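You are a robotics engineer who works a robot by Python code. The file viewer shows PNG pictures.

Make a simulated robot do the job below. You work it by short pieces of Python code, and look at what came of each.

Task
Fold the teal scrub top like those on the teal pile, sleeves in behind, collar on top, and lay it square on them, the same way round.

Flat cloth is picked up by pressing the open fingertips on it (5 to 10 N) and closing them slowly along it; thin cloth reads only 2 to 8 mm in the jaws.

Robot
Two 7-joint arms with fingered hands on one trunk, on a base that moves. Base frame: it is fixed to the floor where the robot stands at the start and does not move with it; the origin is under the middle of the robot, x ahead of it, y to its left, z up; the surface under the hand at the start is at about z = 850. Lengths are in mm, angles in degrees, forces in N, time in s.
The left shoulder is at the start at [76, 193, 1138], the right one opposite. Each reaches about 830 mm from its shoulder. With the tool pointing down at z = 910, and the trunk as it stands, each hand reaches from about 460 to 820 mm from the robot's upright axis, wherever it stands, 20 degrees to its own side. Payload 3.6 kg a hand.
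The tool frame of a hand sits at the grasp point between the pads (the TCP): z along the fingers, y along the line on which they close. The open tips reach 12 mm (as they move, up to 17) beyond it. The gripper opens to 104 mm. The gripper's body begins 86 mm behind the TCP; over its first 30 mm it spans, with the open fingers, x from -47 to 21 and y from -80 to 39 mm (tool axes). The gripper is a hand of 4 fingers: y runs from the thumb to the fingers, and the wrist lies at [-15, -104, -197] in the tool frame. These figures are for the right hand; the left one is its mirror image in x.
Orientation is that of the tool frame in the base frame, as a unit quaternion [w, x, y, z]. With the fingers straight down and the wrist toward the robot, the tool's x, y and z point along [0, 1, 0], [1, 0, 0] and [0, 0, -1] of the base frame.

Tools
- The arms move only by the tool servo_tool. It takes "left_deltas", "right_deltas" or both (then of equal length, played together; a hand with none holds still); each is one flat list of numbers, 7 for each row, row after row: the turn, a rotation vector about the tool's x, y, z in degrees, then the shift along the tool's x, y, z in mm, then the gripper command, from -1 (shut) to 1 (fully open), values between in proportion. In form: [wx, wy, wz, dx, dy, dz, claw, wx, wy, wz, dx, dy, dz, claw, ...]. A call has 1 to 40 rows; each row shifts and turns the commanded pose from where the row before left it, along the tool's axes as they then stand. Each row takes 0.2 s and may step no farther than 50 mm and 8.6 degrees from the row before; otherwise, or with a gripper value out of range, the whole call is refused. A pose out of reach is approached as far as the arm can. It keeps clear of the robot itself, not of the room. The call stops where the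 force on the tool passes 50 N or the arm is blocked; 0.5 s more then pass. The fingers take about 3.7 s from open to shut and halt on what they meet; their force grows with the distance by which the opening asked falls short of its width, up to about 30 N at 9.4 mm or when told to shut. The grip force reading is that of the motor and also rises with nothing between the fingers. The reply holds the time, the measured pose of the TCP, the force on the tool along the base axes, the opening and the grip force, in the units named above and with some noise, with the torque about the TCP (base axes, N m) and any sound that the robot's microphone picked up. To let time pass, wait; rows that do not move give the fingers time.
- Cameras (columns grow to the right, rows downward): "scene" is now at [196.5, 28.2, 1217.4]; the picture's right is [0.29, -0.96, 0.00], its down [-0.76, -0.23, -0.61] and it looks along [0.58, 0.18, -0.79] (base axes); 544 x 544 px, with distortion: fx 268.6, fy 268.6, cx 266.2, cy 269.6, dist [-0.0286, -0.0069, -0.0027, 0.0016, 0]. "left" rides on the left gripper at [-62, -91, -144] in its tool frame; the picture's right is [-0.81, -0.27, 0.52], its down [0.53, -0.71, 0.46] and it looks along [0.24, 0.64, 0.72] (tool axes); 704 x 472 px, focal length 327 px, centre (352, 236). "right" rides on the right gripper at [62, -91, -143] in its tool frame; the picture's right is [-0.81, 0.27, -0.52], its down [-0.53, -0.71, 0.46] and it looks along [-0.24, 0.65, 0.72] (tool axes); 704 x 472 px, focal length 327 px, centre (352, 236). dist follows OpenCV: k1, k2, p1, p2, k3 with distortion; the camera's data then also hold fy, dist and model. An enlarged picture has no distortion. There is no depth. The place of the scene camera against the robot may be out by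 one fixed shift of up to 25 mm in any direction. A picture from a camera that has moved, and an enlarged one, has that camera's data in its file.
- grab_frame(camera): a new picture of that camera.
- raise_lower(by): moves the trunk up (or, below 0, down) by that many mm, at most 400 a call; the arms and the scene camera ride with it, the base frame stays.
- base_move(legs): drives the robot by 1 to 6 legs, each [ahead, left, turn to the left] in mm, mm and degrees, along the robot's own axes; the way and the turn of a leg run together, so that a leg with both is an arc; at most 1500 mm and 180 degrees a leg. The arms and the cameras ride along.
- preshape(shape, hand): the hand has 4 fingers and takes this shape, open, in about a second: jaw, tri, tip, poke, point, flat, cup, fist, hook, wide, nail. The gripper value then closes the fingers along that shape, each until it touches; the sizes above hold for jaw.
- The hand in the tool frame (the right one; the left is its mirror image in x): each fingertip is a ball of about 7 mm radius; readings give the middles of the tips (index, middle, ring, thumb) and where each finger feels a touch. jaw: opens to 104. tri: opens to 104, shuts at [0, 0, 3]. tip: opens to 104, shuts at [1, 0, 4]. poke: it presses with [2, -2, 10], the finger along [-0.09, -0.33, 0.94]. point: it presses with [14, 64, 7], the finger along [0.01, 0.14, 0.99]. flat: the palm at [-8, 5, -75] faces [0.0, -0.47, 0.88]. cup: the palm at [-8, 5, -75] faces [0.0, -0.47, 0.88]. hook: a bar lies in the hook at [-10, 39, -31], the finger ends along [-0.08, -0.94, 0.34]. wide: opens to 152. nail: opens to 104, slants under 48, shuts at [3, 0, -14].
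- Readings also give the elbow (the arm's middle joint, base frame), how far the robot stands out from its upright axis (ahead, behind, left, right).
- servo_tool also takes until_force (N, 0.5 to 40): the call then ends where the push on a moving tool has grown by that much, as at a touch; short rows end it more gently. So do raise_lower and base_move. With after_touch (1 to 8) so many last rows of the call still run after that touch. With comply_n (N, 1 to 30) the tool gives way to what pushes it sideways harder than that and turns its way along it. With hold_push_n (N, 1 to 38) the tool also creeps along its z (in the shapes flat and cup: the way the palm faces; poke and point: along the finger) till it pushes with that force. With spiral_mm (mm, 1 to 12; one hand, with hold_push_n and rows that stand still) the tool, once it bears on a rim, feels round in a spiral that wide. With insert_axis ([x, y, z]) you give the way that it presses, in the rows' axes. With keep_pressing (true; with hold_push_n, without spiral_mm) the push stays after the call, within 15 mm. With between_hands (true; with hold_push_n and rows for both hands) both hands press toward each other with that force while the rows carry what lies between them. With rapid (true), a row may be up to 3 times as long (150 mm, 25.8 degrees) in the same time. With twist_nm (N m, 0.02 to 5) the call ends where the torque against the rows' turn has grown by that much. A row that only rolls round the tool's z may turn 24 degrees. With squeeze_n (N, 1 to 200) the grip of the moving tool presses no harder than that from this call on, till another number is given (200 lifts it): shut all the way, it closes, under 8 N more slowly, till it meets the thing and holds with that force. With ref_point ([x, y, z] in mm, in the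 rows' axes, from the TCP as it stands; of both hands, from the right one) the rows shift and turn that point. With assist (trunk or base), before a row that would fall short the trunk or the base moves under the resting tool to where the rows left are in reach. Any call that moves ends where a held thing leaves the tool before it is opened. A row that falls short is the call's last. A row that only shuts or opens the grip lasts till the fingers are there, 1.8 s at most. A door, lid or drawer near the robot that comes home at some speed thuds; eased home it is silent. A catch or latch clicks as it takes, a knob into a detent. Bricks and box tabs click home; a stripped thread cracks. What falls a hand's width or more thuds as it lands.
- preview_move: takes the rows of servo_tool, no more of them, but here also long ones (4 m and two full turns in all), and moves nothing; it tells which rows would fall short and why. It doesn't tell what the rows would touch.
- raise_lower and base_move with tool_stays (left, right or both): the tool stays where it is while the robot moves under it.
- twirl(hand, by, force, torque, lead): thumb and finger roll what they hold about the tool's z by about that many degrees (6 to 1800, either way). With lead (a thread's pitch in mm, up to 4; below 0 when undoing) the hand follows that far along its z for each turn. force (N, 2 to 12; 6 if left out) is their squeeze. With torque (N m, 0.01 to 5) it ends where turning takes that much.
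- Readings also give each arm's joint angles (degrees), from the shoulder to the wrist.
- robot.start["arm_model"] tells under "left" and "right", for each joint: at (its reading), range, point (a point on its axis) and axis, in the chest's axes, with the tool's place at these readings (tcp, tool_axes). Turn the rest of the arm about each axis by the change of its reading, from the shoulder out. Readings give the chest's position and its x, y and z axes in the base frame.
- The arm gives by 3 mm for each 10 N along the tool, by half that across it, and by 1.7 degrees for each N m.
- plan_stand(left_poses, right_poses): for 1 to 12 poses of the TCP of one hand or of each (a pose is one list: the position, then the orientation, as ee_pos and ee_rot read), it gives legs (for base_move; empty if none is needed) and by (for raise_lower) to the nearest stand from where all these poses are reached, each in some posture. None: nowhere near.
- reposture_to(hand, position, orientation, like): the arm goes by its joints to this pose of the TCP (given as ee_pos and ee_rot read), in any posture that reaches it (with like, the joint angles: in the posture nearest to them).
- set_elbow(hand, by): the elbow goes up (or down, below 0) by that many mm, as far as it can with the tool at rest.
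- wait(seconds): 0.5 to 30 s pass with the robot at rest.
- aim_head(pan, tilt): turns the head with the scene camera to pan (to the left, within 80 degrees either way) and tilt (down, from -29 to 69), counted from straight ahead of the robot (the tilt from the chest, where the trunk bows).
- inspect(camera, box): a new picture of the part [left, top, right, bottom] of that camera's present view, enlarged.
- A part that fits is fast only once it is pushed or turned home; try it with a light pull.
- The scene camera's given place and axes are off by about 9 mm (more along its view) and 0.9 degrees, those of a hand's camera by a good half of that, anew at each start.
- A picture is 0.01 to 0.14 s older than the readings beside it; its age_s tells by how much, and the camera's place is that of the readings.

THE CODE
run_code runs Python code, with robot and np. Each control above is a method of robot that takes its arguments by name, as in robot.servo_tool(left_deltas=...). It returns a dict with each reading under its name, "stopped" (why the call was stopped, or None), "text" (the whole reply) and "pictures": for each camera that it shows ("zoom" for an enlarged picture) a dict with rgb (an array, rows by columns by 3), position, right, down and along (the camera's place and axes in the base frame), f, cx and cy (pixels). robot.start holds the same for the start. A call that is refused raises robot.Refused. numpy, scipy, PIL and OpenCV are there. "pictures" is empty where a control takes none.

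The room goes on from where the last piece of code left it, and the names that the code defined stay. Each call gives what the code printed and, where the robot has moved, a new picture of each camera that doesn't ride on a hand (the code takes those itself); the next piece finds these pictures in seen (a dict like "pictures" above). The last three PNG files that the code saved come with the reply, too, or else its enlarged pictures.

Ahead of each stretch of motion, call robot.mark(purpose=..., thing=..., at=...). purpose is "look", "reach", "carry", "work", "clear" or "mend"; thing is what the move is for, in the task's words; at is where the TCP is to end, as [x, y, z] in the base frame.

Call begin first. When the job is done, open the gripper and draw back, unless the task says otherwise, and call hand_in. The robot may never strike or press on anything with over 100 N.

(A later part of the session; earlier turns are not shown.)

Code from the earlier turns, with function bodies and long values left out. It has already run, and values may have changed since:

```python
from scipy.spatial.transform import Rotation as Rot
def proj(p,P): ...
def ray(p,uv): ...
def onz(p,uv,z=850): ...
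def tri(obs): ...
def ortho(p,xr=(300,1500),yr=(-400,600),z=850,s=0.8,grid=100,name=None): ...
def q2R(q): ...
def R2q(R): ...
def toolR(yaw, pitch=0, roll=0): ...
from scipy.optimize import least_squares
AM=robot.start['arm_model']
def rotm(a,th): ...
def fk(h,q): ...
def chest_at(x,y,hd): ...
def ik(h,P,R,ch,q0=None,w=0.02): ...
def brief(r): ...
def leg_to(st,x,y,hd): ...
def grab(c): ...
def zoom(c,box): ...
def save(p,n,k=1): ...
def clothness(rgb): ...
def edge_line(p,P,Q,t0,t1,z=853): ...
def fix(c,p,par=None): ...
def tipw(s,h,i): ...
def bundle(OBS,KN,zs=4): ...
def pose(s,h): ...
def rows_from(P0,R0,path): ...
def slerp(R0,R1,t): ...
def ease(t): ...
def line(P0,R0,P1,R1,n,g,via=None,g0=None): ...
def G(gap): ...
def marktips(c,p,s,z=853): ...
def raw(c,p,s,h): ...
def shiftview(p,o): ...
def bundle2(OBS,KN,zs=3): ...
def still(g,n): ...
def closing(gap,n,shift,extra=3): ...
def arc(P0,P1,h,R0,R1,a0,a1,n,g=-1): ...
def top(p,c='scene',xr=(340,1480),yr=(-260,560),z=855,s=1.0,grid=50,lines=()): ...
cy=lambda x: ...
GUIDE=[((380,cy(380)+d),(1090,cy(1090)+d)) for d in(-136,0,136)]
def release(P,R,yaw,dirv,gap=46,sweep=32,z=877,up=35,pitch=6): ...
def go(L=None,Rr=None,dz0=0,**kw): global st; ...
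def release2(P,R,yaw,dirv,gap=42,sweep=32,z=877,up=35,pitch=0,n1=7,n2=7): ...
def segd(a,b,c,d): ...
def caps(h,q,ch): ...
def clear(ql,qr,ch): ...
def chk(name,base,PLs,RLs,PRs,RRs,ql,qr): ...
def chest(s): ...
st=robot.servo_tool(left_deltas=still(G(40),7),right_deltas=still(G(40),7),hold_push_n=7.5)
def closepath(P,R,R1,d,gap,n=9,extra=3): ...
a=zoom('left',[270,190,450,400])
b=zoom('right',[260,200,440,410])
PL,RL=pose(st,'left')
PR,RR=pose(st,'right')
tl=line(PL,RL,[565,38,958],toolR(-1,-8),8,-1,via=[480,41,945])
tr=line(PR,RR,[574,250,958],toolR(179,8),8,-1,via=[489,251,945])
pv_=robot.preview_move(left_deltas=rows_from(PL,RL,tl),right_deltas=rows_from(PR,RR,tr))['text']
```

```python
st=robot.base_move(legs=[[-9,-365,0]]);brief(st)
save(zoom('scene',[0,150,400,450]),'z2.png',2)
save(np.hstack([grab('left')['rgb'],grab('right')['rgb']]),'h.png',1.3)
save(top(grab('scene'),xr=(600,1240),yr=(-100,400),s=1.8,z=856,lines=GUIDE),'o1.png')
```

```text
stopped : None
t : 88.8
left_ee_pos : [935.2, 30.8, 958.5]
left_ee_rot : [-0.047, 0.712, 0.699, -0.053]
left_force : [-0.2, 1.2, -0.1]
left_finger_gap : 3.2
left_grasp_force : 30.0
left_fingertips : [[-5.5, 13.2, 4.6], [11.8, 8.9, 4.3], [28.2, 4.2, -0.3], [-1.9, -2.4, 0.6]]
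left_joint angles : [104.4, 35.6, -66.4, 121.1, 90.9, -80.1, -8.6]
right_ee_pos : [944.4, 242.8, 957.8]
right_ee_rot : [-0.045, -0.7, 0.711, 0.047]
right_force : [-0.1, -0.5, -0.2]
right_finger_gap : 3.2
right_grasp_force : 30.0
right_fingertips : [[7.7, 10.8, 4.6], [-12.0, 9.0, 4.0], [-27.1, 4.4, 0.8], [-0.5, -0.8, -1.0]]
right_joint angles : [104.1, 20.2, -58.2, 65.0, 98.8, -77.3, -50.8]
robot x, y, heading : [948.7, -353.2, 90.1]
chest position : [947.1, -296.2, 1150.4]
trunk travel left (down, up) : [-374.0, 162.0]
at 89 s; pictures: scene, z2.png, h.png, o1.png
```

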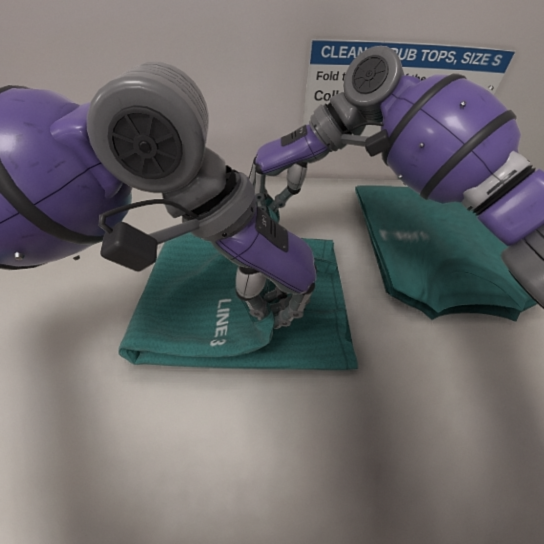

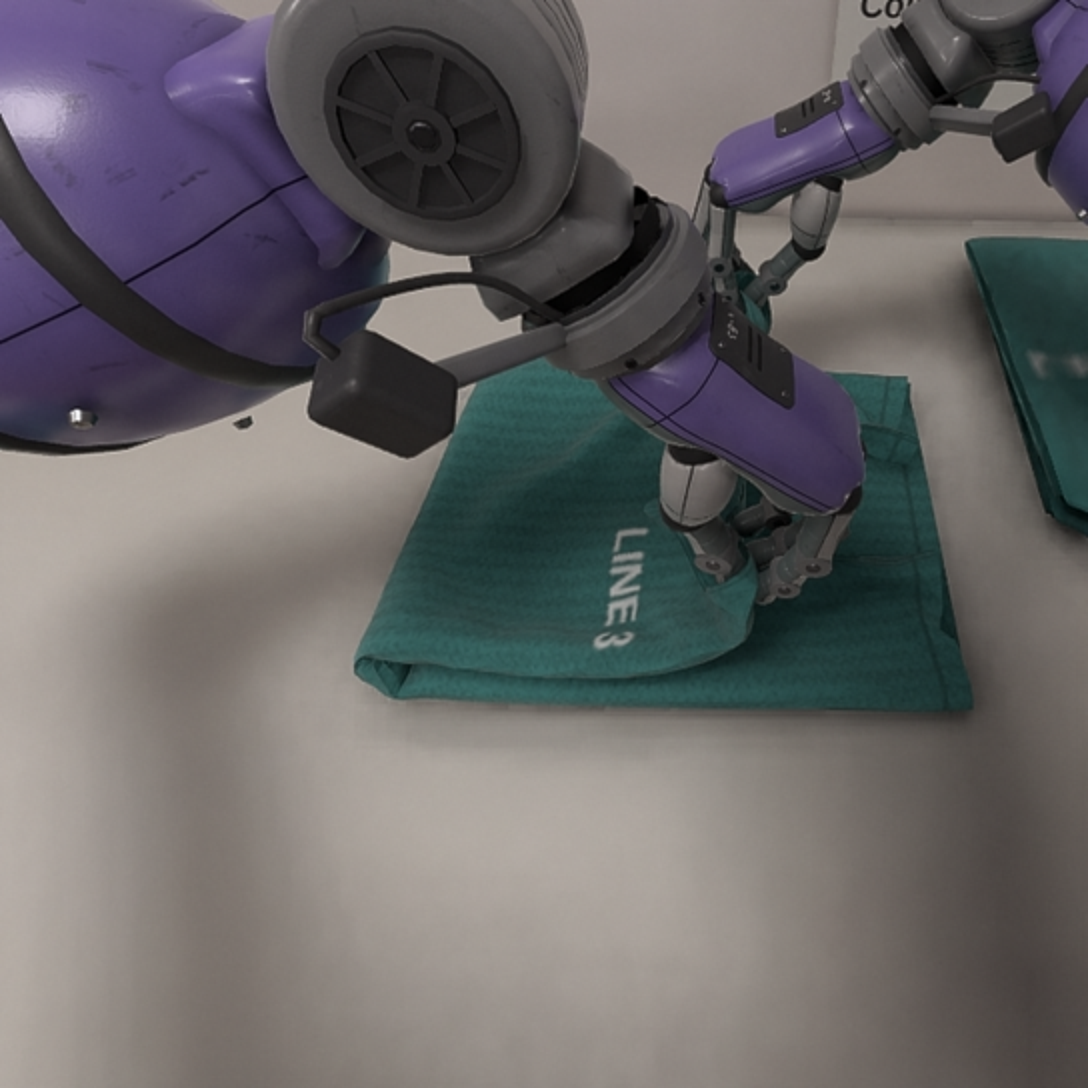

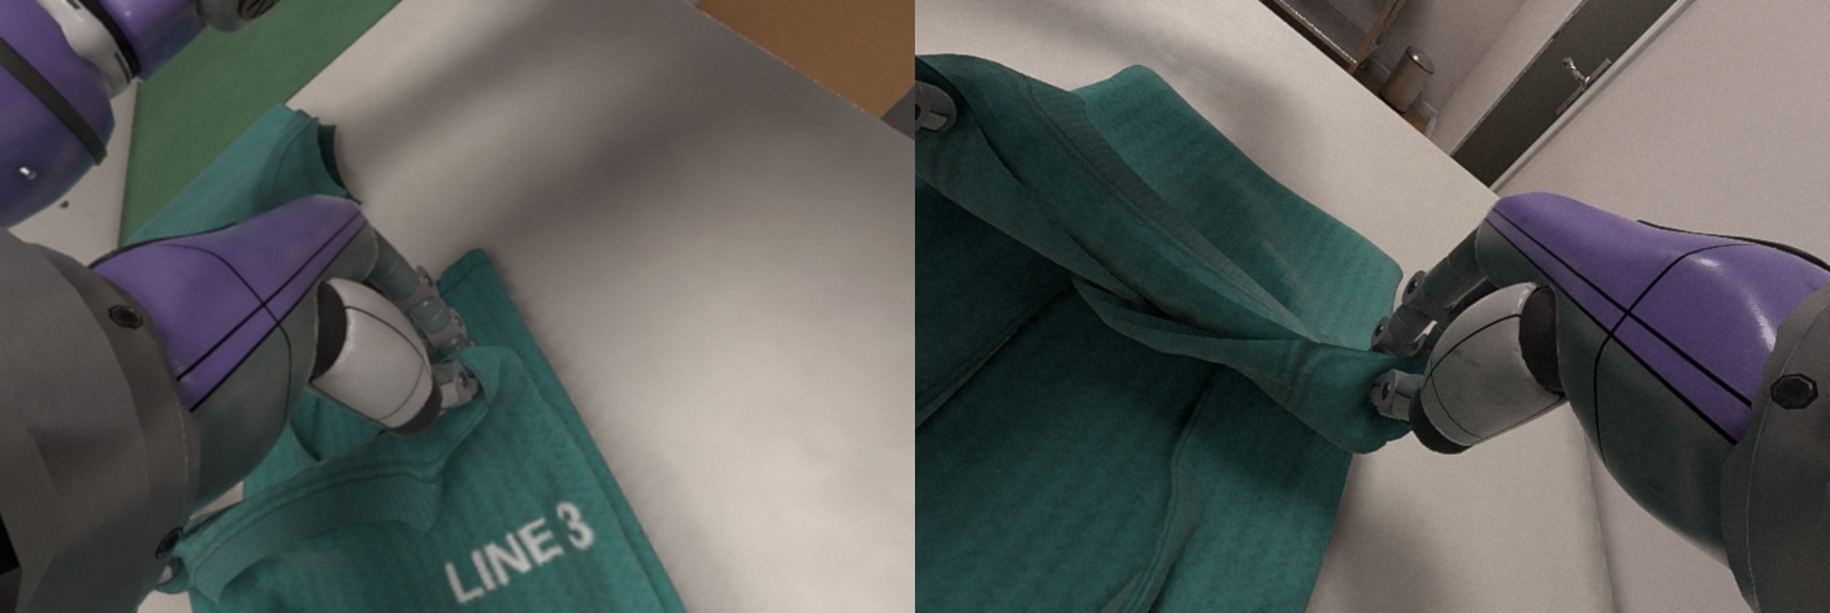

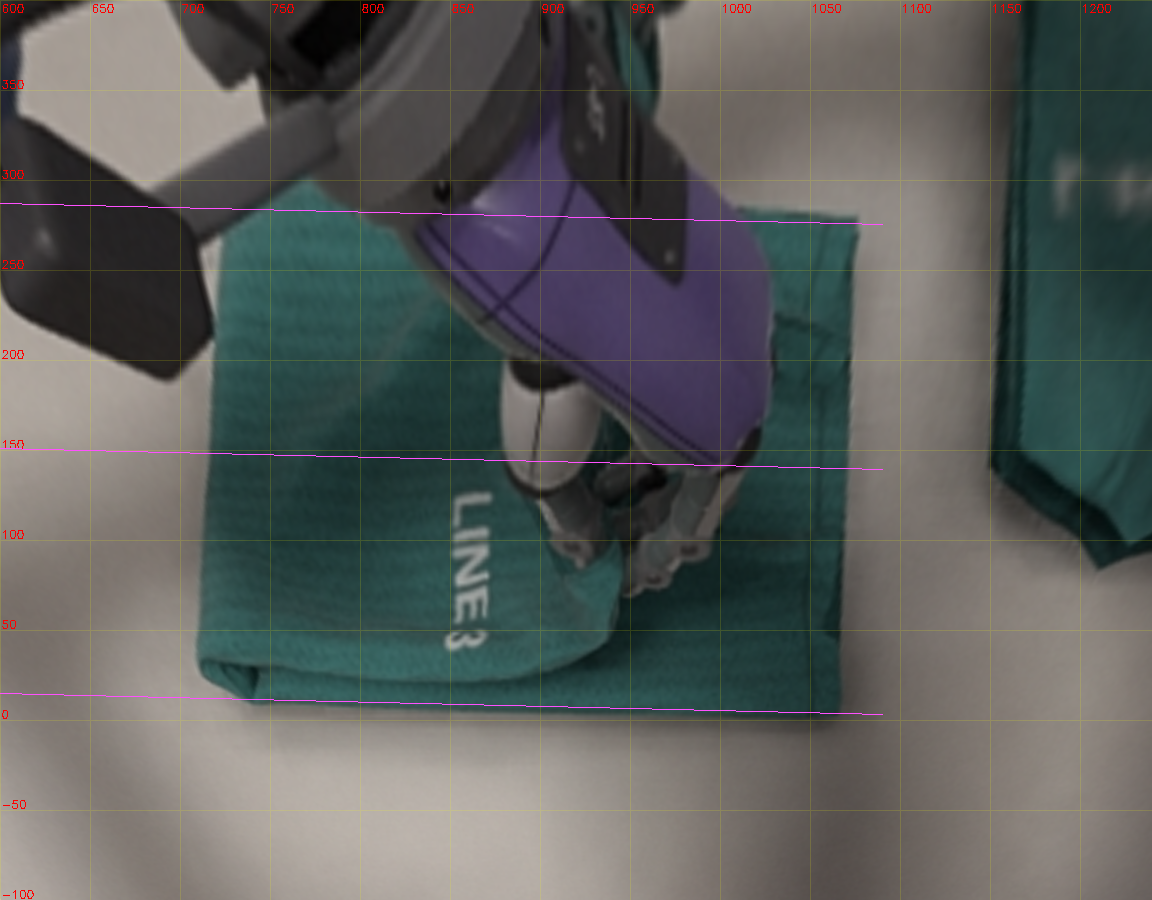

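```python
PL,RL=pose(st,'left');PR,RR=pose(st,'right')
tl=line(PL,RL,[1015,29,885],toolR(-1,-22),7,-1,via=[995,30,945]);tr=line(PR,RR,[1021,241,885],toolR(179,20),7,-1,via=[1002,242,945])
pv_=robot.preview_move(left_deltas=rows_from(PL,RL,tl),right_deltas=rows_from(PR,RR,tr))['text'];print(pv_)
if pv_.startswith('every'):
    go(tl,tr);brief(st)
save(zoom('scene',[100,150,420,450]),'z2.png',2)
save(np.hstack([grab('left')['rgb'],grab('right')['rgb']]),'h.png',1.3)
save(top(grab('scene'),xr=(600,1240),yr=(-100,400),s=1.8,z=866,lines=GUIDE),'o1.png')
```

```text
every row is in reach
left fingertips at the last pose, as now bent (base frame): [[1025.0, 23.0, 876.0], [1022.0, 41.0, 878.0], [1019.0, 57.0, 884.0], [1013.0, 27.0, 886.0]]
right fingertips at the last pose, as now bent (base frame): [[1010.0, 234.0, 885.0], [1011.0, 253.0, 885.0], [1018.0, 268.0, 886.0], [1022.0, 242.0, 886.0]]
stopped : None
t : 90.8
left_ee_pos : [1014.9, 29.4, 885.4]
left_ee_rot : [-0.136, 0.7, 0.688, -0.134]
left_force : [0.1, 1.1, 0.3]
left_finger_gap : 3.2
left_grasp_force : 30.0
left_fingertips : [[-5.9, 12.7, 3.6], [11.8, 8.9, 4.3], [28.2, 4.2, -0.3], [-1.9, -2.4, 0.6]]
left_joint angles : [105.0, 13.8, -80.3, 107.1, 77.6, -84.9, -0.3]
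right_ee_pos : [1021.5, 241.0, 885.1]
right_ee_rot : [-0.121, -0.691, 0.701, 0.124]
right_force : [-0.2, 0.1, 0.8]
right_finger_gap : 1.6
right_grasp_force : 29.7
right_fingertips : [[8.0, 9.3, 4.9], [-12.0, 9.0, 4.0], [-26.6, 2.5, -0.3], [-0.5, -0.8, -1.0]]
right_joint angles : [89.6, 28.7, -48.5, 62.1, 107.6, -76.1, -71.0]
robot x, y, heading : [948.9, -353.2, 90.1]
chest position : [947.7, -296.5, 1150.6]
trunk travel left (down, up) : [-374.0, 162.0]
* left joints allow a turn about the tool's z of : [110.0, -130.0]
* right joints allow a turn about the tool's z of : [220.0, -40.0]
at 91 s; pictures: scene, z2.png, h.png, o1.png
```

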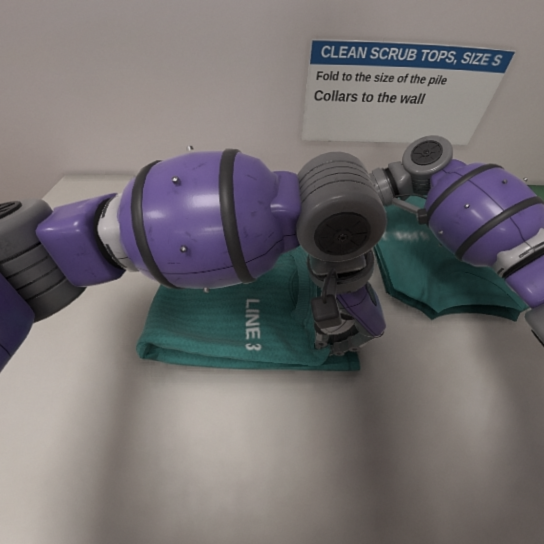

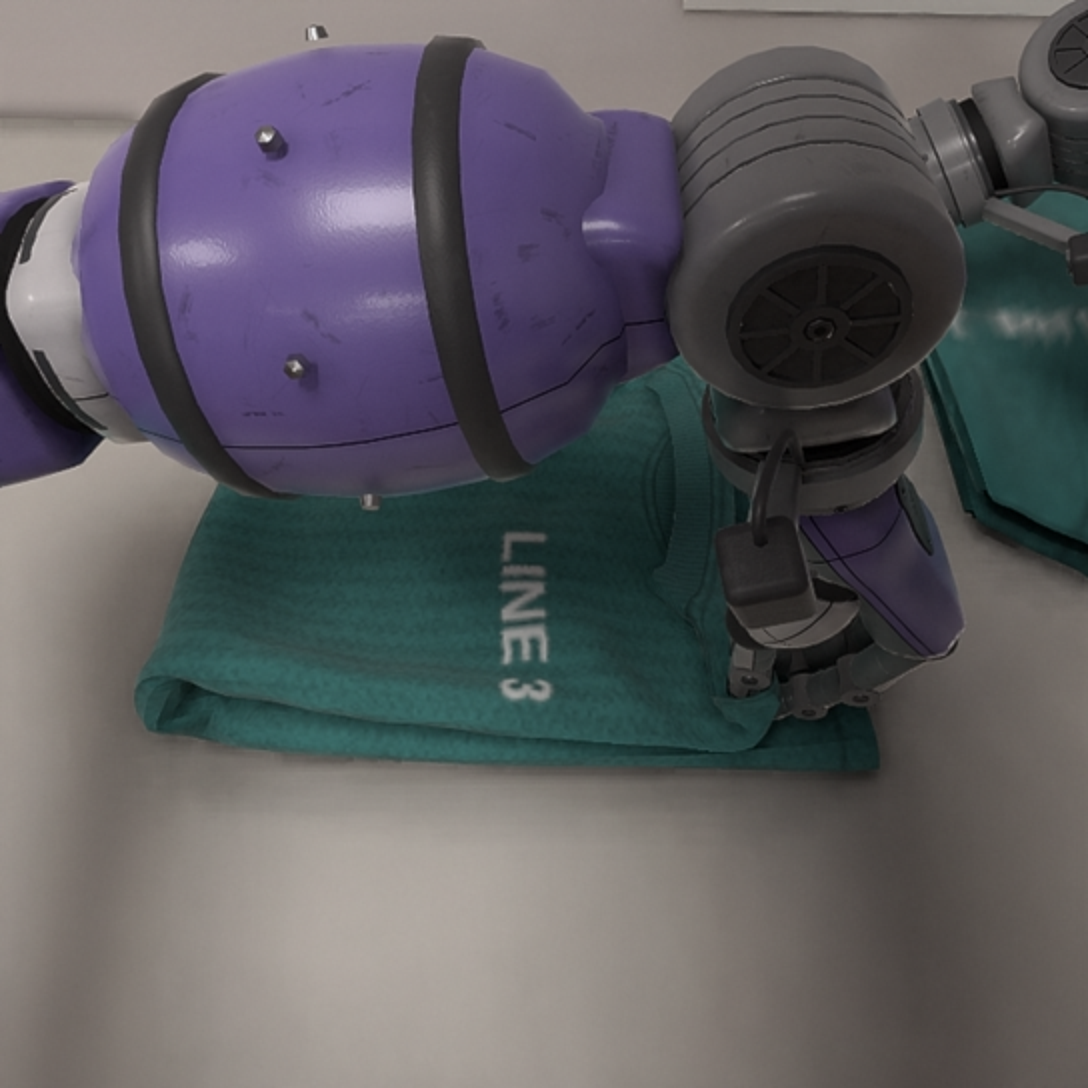

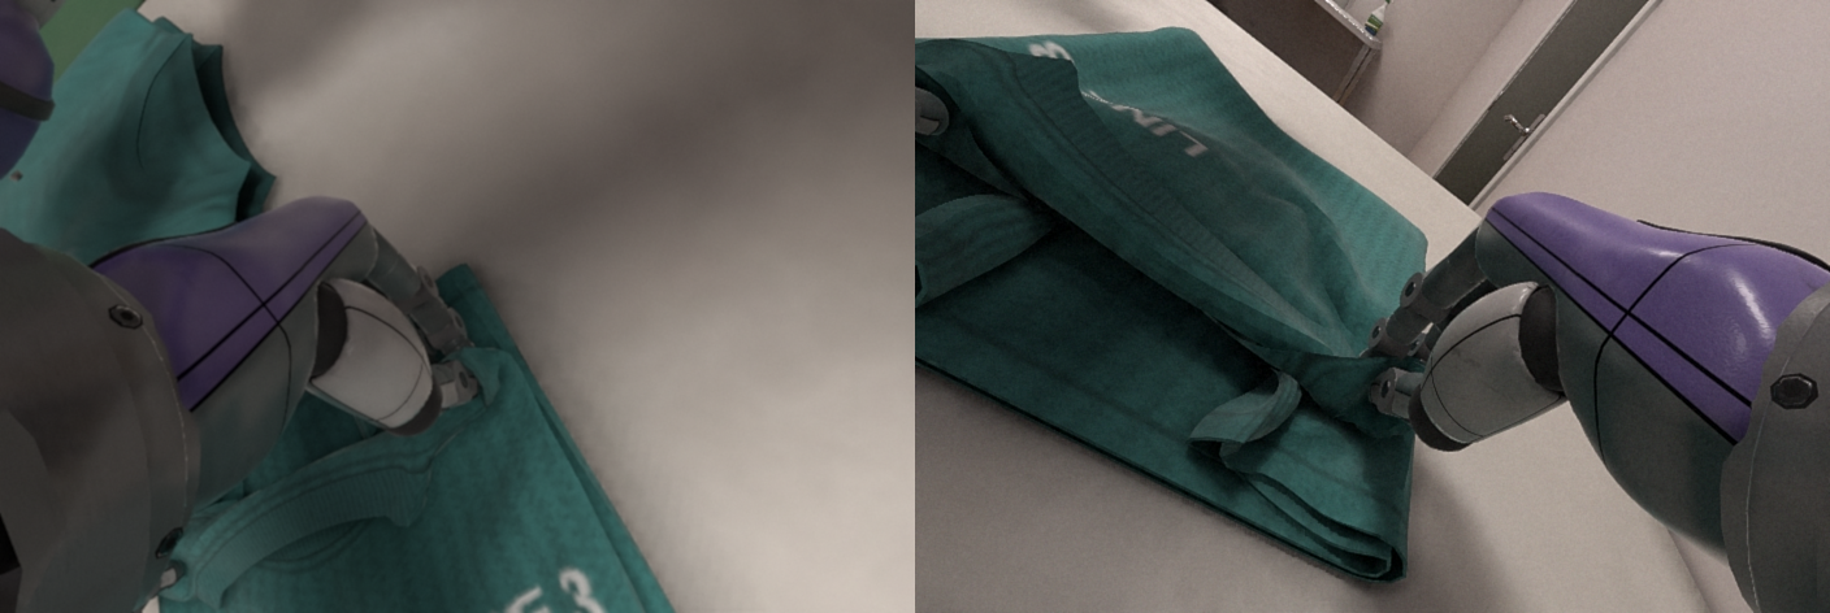

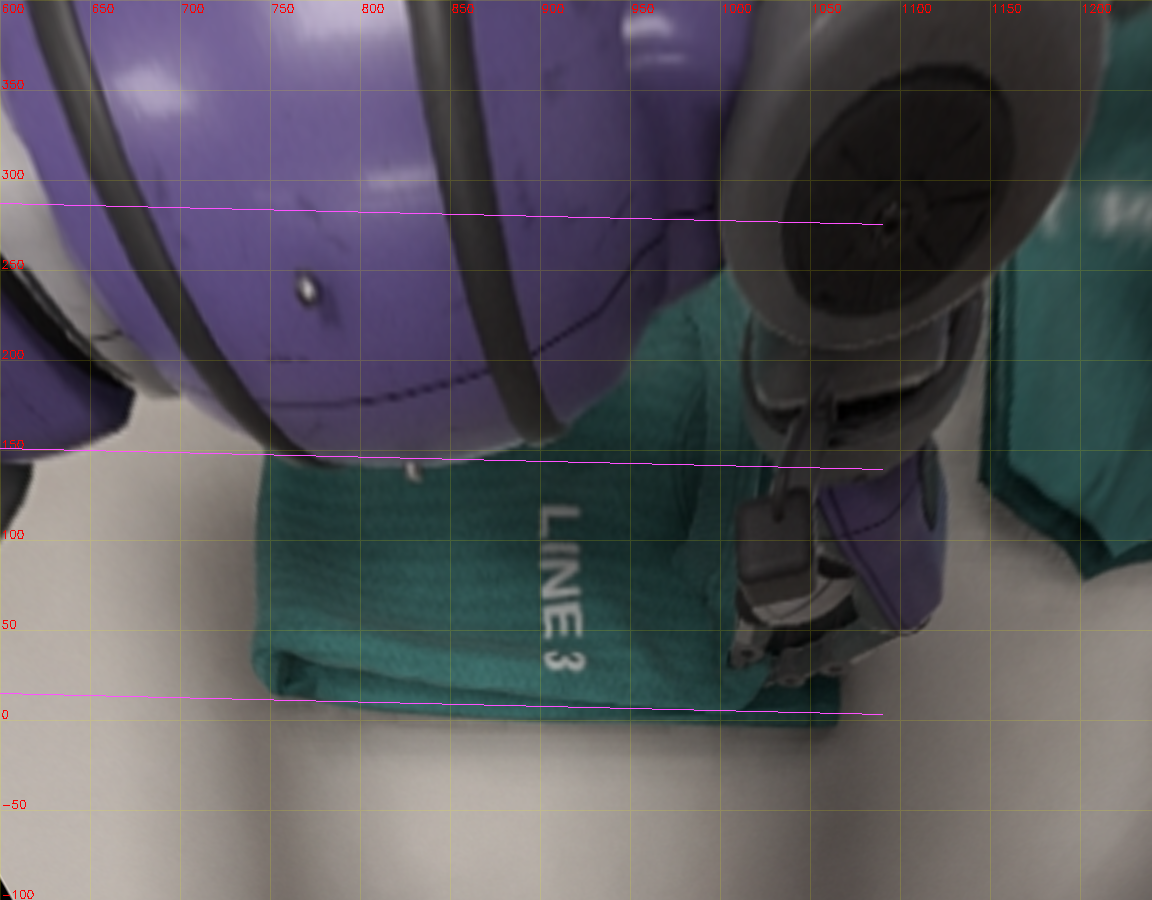

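```python
robot.mark(purpose='clear',thing='collar end of the teal scrub top',at=[1100,40,920])
PL,RL=pose(st,'left');PR,RR=pose(st,'right')
tl=release2(PL,RL,-1,[1,0.12],gap=40,sweep=55,z=884,pitch=8,n1=7,n2=8);tr=release2(PR,RR,179,[1,-0.14],gap=40,sweep=55,z=887,pitch=-8,n1=7,n2=8)
pv_=robot.preview_move(left_deltas=rows_from(PL,RL,tl),right_deltas=rows_from(PR,RR,tr))['text'];print(pv_)
if pv_.startswith('every'):
    go(tl,tr);brief(st)
save(zoom('scene',[100,150,460,450]),'z2.png',2)
save(np.hstack([grab('left')['rgb'],grab('right')['rgb']]),'h.png',1.3)
save(top(grab('scene'),xr=(600,1240),yr=(-100,400),s=1.8,z=866,lines=GUIDE),'o1.png')
```

```text
every row is in reach
left fingertips at the last pose, as now bent (base frame): [[1115.0, 33.0, 917.0], [1111.0, 51.0, 916.0], [1106.0, 67.0, 919.0], [1100.0, 37.0, 918.0]]
right fingertips at the last pose, as now bent (base frame): [[1099.0, 221.0, 915.0], [1098.0, 241.0, 916.0], [1105.0, 256.0, 921.0], [1107.0, 230.0, 923.0]]
stopped : None
t : 94.5
left_ee_pos : [1101.5, 39.1, 918.9]
left_ee_rot : [0.05, 0.713, 0.698, 0.051]
left_force : [-0.3, 0.2, -0.5]
left_finger_gap : 38.4
left_grasp_force : 0.0
left_fingertips : [[-6.1, 27.2, 4.0], [10.7, 27.0, 4.3], [28.5, 27.3, -0.7], [1.6, -27.7, 3.0]]
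left_joint angles : [95.9, 15.6, -71.1, 107.7, 75.2, -62.6, -6.8]
right_ee_pos : [1107.2, 228.9, 922.3]
right_ee_rot : [0.047, -0.697, 0.714, -0.047]
right_force : [-0.1, -0.1, 0.0]
right_finger_gap : 39.2
right_grasp_force : 0.1
right_fingertips : [[6.0, 27.2, 4.0], [-11.3, 26.9, 4.5], [-27.1, 28.5, 0.3], [0.0, -28.6, 2.6]]
right_joint angles : [102.5, 35.6, -59.1, 71.2, 94.2, -87.9, -56.6]
robot x, y, heading : [948.9, -353.2, 90.1]
chest position : [947.5, -296.4, 1150.1]
trunk travel left (down, up) : [-374.0, 162.0]
* left joints allow a turn about the tool's z of : [120.0, -160.0]
* right joints allow a turn about the tool's z of : [230.0, -50.0]
at 95 s; pictures: scene, z2.png, h.png, o1.png
```

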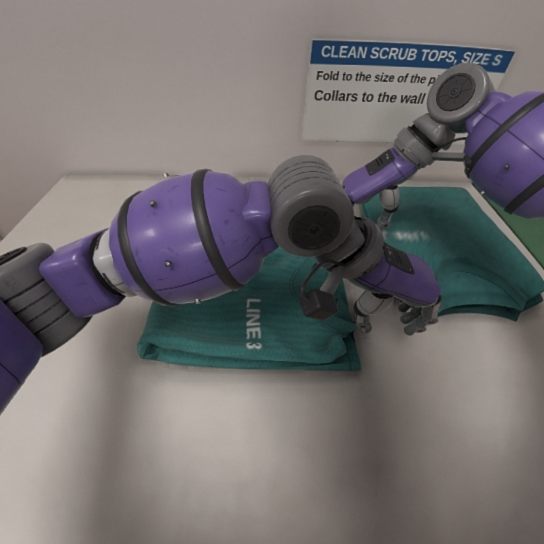

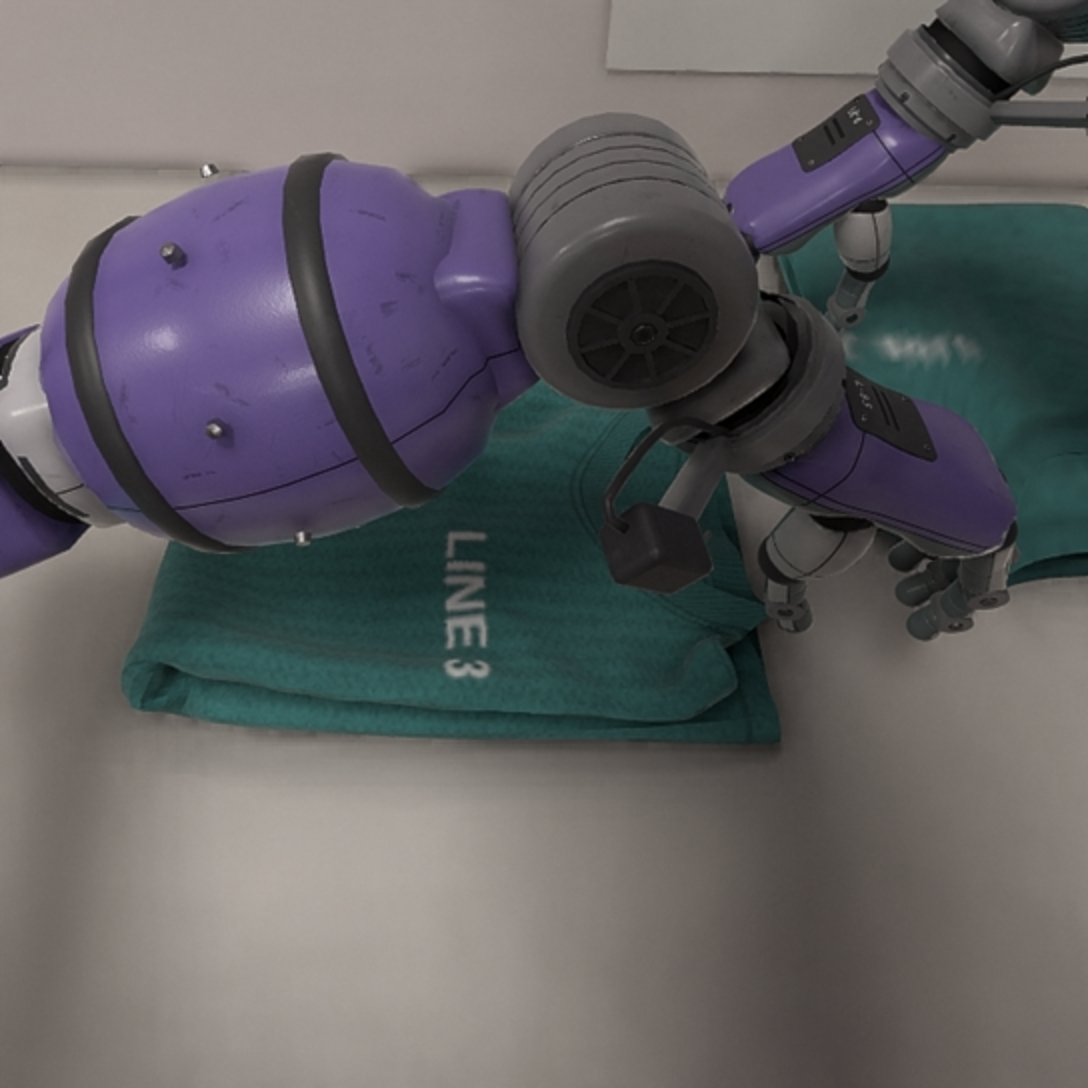

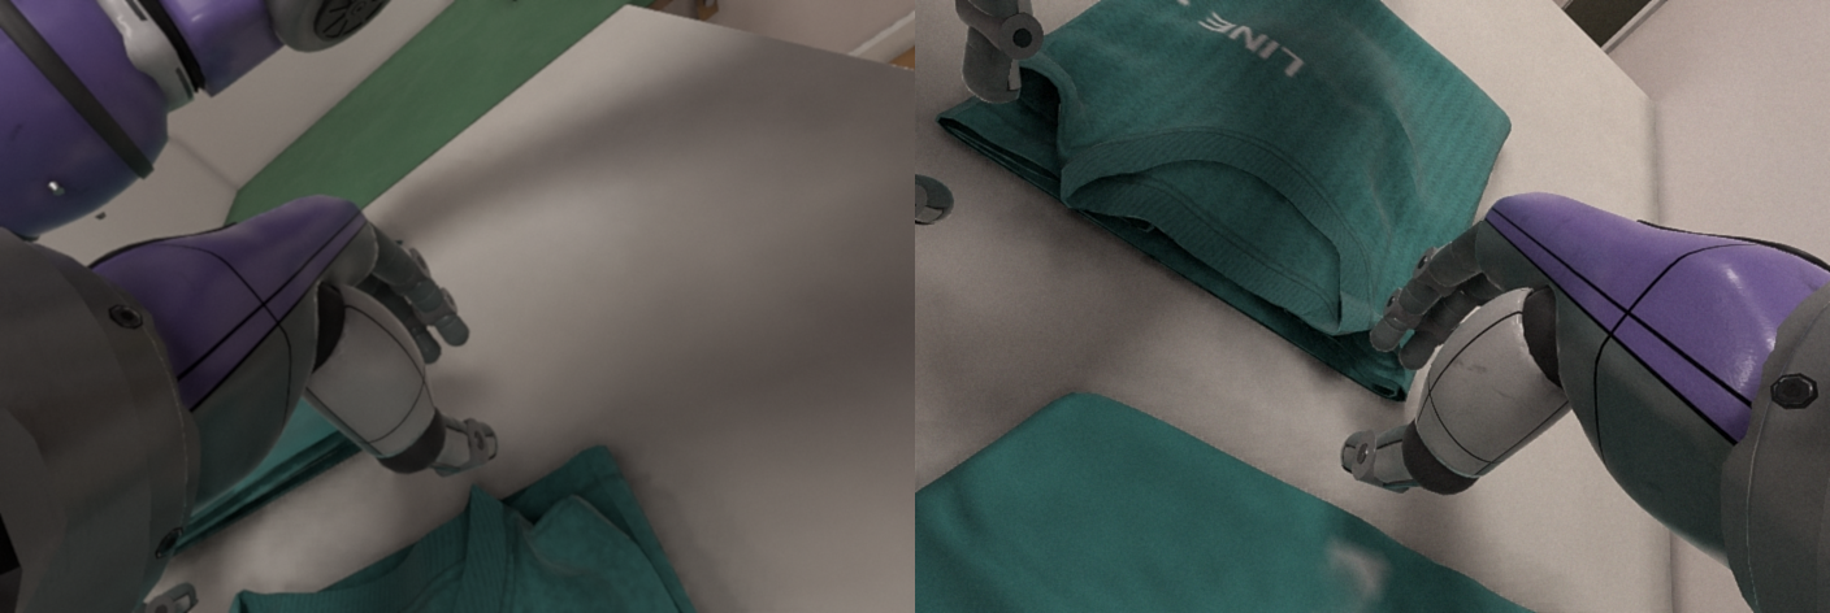

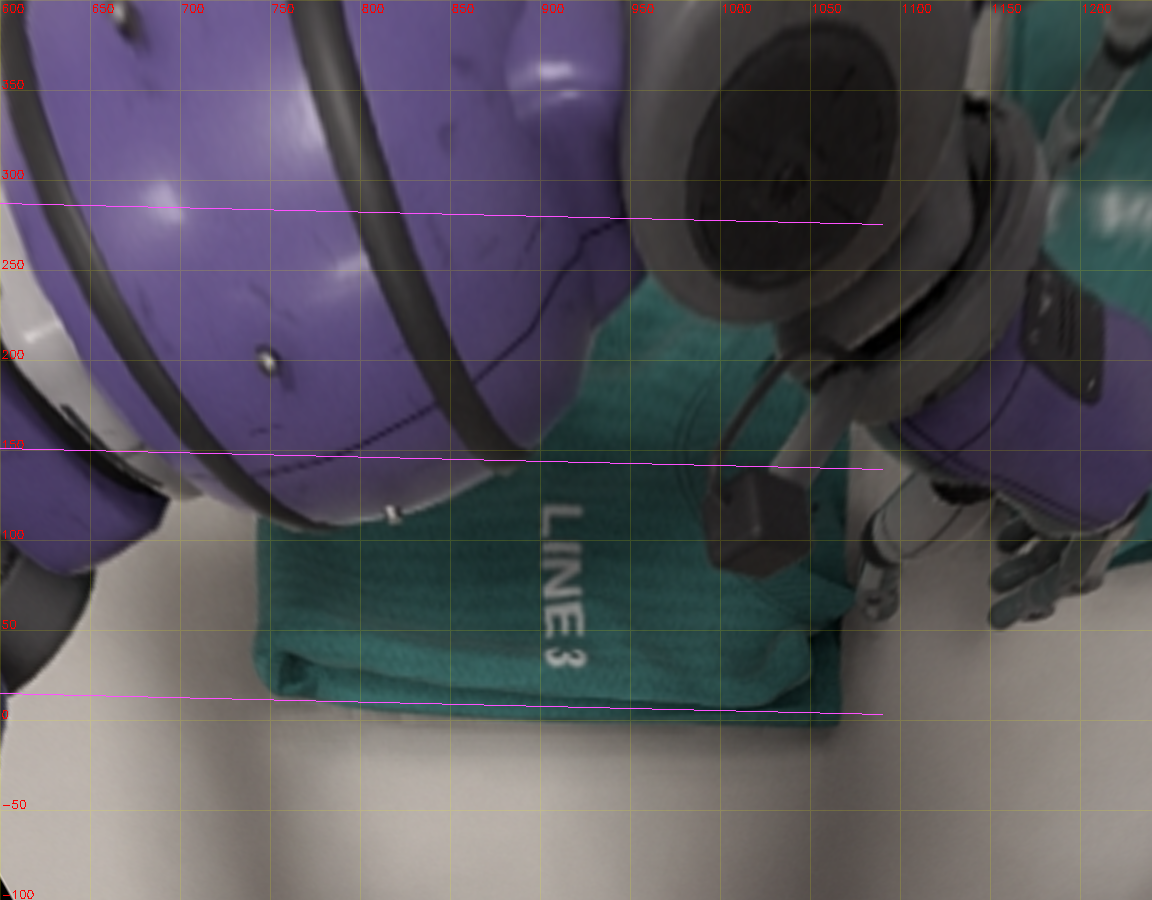

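```python
S7={c:grab(c) for c in('scene','left','right')};ST7=st
for L_,R_ in [([1300,380,900],[1600,380,900]),([1400,380,900],[1700,380,900]),([1197,400,900],[1407,400,900])]:
    print(robot.plan_stand(left_poses=[L_+R2q(toolR(89))],right_poses=[R_+R2q(toolR(89))])['text'].replace('\n',' '))
print(robot.plan_stand(left_poses=[[1035,35,870]+R2q(toolR(150))],right_poses=[[1040,250,870]+R2q(toolR(185))])['text'].replace('\n',' '))
ql=np.array([100,40,-70,120,60,-95,110.]);qr=np.array(st['right_joint angles'])
for b in((1130,-400,125),(1150,-400,110),(1180,-400,100),(1200,-420,90),(1150,-440,115)):
    ql3,qr3=chk('pick',b,[1035,35,870],toolR(148),[1040,250,870],toolR(185),ql,qr)
    chk('lift',b,[1000,45,1200],toolR(148,25),[1005,260,1200],toolR(185,25),ql3,qr3)
for b in((1200,-330,90),(1230,-350,90),(1180,-340,80)):
    ql4,qr4=chk('start',b,[1190,460,1200],toolR(58,35),[1405,455,1200],toolR(95,35),ql3,qr3)
    chk('end',b,[1190,165,905],toolR(58),[1405,160,905],toolR(95),ql4,qr4)
a=zoom('right',[0,0,470,340]);save(a,'z1.png',2)
```

```text
legs: [[75.0, -375.0, 0.0]] by: 0.0
legs: [[75.0, -375.0, 0.0]] by: 0.0
legs: [[75.0, -300.0, 0.0]] by: 0.0
legs: [[75.0, 0.0, 0.0]] by: 0.0
pick           (1130, -400, 125) L [ 109  -15  -94   92   49 -112  124] 0 [ 850 -149 1077] R [ 89  55 -53  74  98 -71 -51] 0 [1337   60 1050] clr 66
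lift           (1130, -400, 125) L [ 166  -15  -90   85   80 -112  111] 0 [ 899 -217 1349] R [122  47 -42  57 110 -88 -43] 0 [1289   83 1164] clr 92
pick           (1150, -400, 110) L [ 115    5  -98  107   58 -112  137] 0 [ 836 -100 1102] R [100  25 -58  53  92 -74 -57] 0 [1312   40 1050] clr 57
lift           (1150, -400, 110) L [ 167    5  -98  101   84 -112  118] 11 [ 870 -187 1362] R [131  16 -45  26 106 -89 -57] 0 [1264   40 1214] clr 47
pick           (1180, -400, 100) L [ 116   23  -99  118   59 -112  142] 0 [ 833  -79 1111] R [110  -5 -60  14  93 -74 -74] 2 [1251    3 1098] clr 26
lift           (1180, -400, 100) L [ 167   23 -102  112   82 -112  119] 24 [ 848 -167 1351] R [135  -3 -43  11 104 -82 -64] 15 [1271   -4 1234] clr 36
pick           (1200, -420, 90) L [ 115   39  -99  124   58 -112  141] 0 [ 834  -83 1111] R [110 -18 -61  11  92 -65 -75] 31 [1274  -54 1100] clr 24
lift           (1200, -420, 90) L [ 167   39 -105  118   77 -112  114] 38 [ 832 -158 1321] R [133 -14 -41  11 103 -72 -65] 42 [1296  -57 1225] clr 44
pick           (1150, -440, 115) L [ 108   -3  -91   92   47 -112  122] 0 [ 854 -157 1073] R [103  26 -57  39  94 -76 -66] 0 [1276   17 1067] clr 33
lift           (1150, -440, 115) L [ 164   -6  -97   86   78 -112  110] 0 [ 901 -220 1346] R [136  17 -46  11 104 -90 -66] 8 [1237    4 1237] clr 2
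start          (1200, -330, 90) L [126  11 -58  44  73 -45  -4] 0 [ 970   56 1183] R [114  26 -39  65  37 -60  17] 0 [1512   38 1130] clr 141
end            (1200, -330, 90) L [100  36 -74 119  50 -76  48] 0 [ 848    4 1052] R [ 79  61 -49 129  48 -81  52] 0 [1655 -112 1038] clr 101
start          (1230, -350, 90) L [127   8 -52  30  78 -45 -19] 1 [1017   35 1194] R [118  21 -43  57  36 -57  19] 0 [1515   27 1146] clr 141
end            (1230, -350, 90) L [ 96  39 -67 116  52 -75  40] 0 [ 864  -30 1038] R [ 83  54 -53 125  45 -84  54] 0 [1661 -100 1030] clr 101
start          (1180, -340, 80) L [125  27 -62  56  69 -45   6] 0 [ 940   74 1176] R [125  12 -52  42  50 -47  11] 0 [1477    0 1178] clr 141
end            (1180, -340, 80) L [102  46 -76 123  50 -75  55] 0 [ 840   29 1071] R [ 94  50 -65 118  50 -76  49] 0 [1639 -136 1052] clr 101
at 95 s; pictures: scene, z1.png
```

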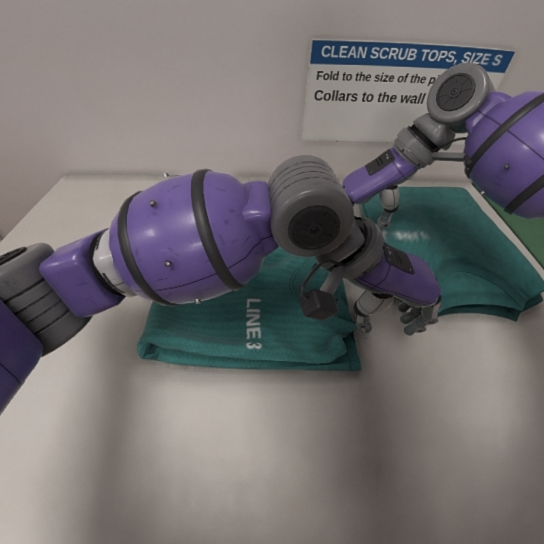

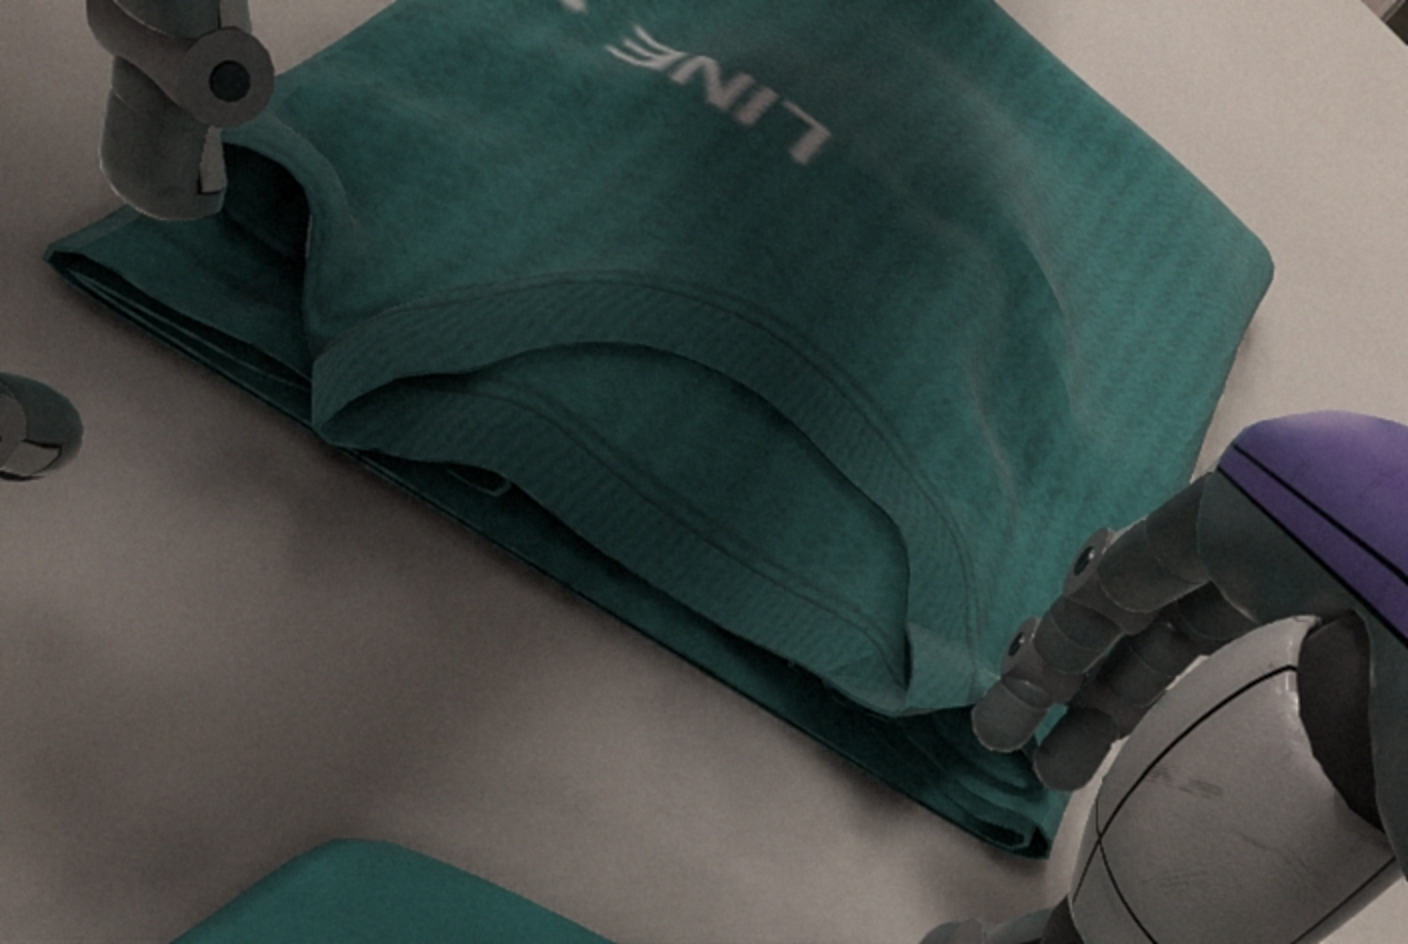

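```python
def marg(h,q):
    lo,hi=np.array(AM[h]['range']).T;m=np.minimum(q-lo,hi-q);m[3]=min(m[3],q[3]-20);return m
def ikm(h,P,R,ch,q0):
    m=AM[h];lo,hi=np.array(m['range']).T;Pc=ch[1].T@(np.array(P)-ch[0]);Rc=ch[1].T@R
    def f(q):
        p,r,_=fk(h,q);mm=np.minimum(q-lo,hi-q)
        return np.r_[p-Pc,200*Rot.from_matrix(Rc.T@r).as_rotvec(),0.01*(q-q0),0.05*np.maximum(0,25-mm)]
    s=least_squares(f,np.clip(q0,lo+1.1,hi-1.1),bounds=(lo+1,hi-1),max_nfev=40)
    return s.x,np.linalg.norm(s.fun[:6])
res=[]
for yl in (125,135,145):
  for hd in (100,110,120,130):
    for bx,by in((1050,-380),(1100,-380),(1150,-380),(1200,-380),(1100,-430),(1150,-430),(1200,-430)):
        ch=chest_at(bx,by,hd)
        a,e1=ikm('left',[1038,30,870],toolR(yl,4),ch,np.array([105,10,-85,105,50,-105,120.]));b,e2=ikm('right',[1040,250,870],toolR(180,4),ch,np.array([95,40,-55,65,95,-72,-55.]))
        res.append((min(marg('left',a).min(),marg('right',b).min())-5*(e1+e2),yl,hd,bx,by,np.round(a).astype(int),np.round(b).astype(int),round(clear(a,b,ch))))
for yl in (125,135,145):
    for r_ in sorted([r for r in res if r[1]==yl],key=lambda r:-r[0])[:5]: print(round(r_[0],1),*r_[1:])
```

```text
23.4 125 120 1200 -430 [ 119    6 -103  107   46  -92  111] [ 98  34 -55  53  94 -68 -53] 98
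22.5 125 120 1200 -380 [ 125    7 -109  119   49  -92  122] [ 92  41 -55  73  91 -65 -40] 132
22.2 125 110 1150 -430 [ 126    7 -110  111   53  -93  125] [102  23 -58  43  96 -71 -61] 70
21.2 125 130 1200 -380 [ 119   -2 -104  111   45  -93  112] [ 83  57 -48  83  93 -62 -37] 120
20.9 125 110 1150 -380 [ 130    6 -114  122   56  -94  135] [ 95  32 -57  67  92 -68 -47] 112
22.0 135 120 1200 -430 [ 124    1 -108  103   54  -93  122] [ 98  34 -55  53  94 -68 -53] 82
21.8 135 120 1200 -380 [ 129    2 -112  115   57  -93  133] [ 92  41 -55  73  91 -65 -40] 119
21.5 135 110 1150 -430 [ 130    2 -113  107   61  -93  134] [102  23 -58  43  96 -71 -61] 56
21.3 135 110 1200 -380 [ 133   11 -117  123   60  -93  141] [ 98  24 -60  60  90 -66 -45] 104
21.1 135 110 1150 -380 [ 134    1 -116  118   65  -94  144] [ 95  32 -57  67  92 -68 -47] 97
20.9 145 110 1200 -380 [ 135    7 -118  118   68  -94  148] [ 98  24 -60  60  90 -66 -45] 88
19.9 145 120 1200 -380 [ 131   -2 -113  111   65  -95  141] [ 92  41 -55  73  91 -65 -40] 102
19.7 145 110 1150 -430 [ 131   -2 -114  102   69  -95  141] [102  23 -58  43  96 -71 -61] 44
19.2 145 120 1200 -430 [ 126   -4 -110   98   61  -95  130] [ 98  34 -55  53  94 -68 -53] 68
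18.6 145 110 1150 -380 [ 134   -2 -116  113   72  -96  151] [ 95  32 -57  67  92 -68 -47] 82
at 95 s; pictures: none, as the robot has not moved
```

```python
robot.mark(purpose='reach',thing='collar end of the folded teal scrub top',at=[1038,30,870])
st=robot.base_move(legs=[leg_to(st,1165,-388,110)]);brief(st)
S8={c:grab(c) for c in('scene','left','right')};ST8=st
save(np.hstack([S8['left']['rgb'],S8['right']['rgb']]),'h.png',1.3)
PL,RL=pose(st,'left');PR,RR=pose(st,'right')
tl=line(PL,RL,[1045,25,925],toolR(135,4),18,G(48));tr=line(PR,RR,[1045,250,925],toolR(182,4),18,G(48))
print(robot.preview_move(left_deltas=rows_from(PL,RL,tl+[(np.array([1038,30,865]),toolR(135,4),0)]),right_deltas=rows_from(PR,RR,tr+[(np.array([1040,250,865]),toolR(182,4),0)]))['text'])
```

```text
stopped : None
t : 97.0
left_ee_pos : [1172.2, 33.3, 918.8]
left_ee_rot : [0.04, 0.581, 0.811, 0.059]
left_force : [-0.3, 0.0, -0.3]
left_finger_gap : 38.4
left_grasp_force : 0.1
left_fingertips : [[-6.1, 27.2, 4.0], [10.7, 27.0, 4.3], [28.5, 27.3, -0.7], [1.6, -27.7, 3.0]]
left_joint angles : [95.9, 15.5, -71.1, 107.7, 75.2, -62.6, -6.8]
right_ee_pos : [1113.1, 213.2, 922.0]
right_ee_rot : [-0.057, 0.81, -0.582, 0.041]
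right_force : [0.2, 0.0, 0.2]
right_finger_gap : 39.2
right_grasp_force : 0.0
right_fingertips : [[6.0, 27.2, 4.0], [-11.3, 26.9, 4.5], [-27.1, 28.5, 0.3], [0.0, -28.6, 2.6]]
right_joint angles : [102.6, 35.5, -59.3, 71.3, 94.0, -88.0, -56.3]
robot x, y, heading : [1161.2, -385.4, 110.0]
chest position : [1141.6, -334.8, 1150.1]
trunk travel left (down, up) : [-373.0, 163.0]
every row is in reach
left fingertips at the last pose, as now bent (base frame): [[1023.0, 53.0, 863.0], [1011.0, 41.0, 863.0], [1000.0, 29.0, 867.0], [1057.0, 10.0, 860.0]]
right fingertips at the last pose, as now bent (base frame): [[1014.0, 243.0, 863.0], [1013.0, 260.0, 863.0], [1012.0, 276.0, 867.0], [1068.0, 251.0, 860.0]]
at 97 s; pictures: scene, h.png
```

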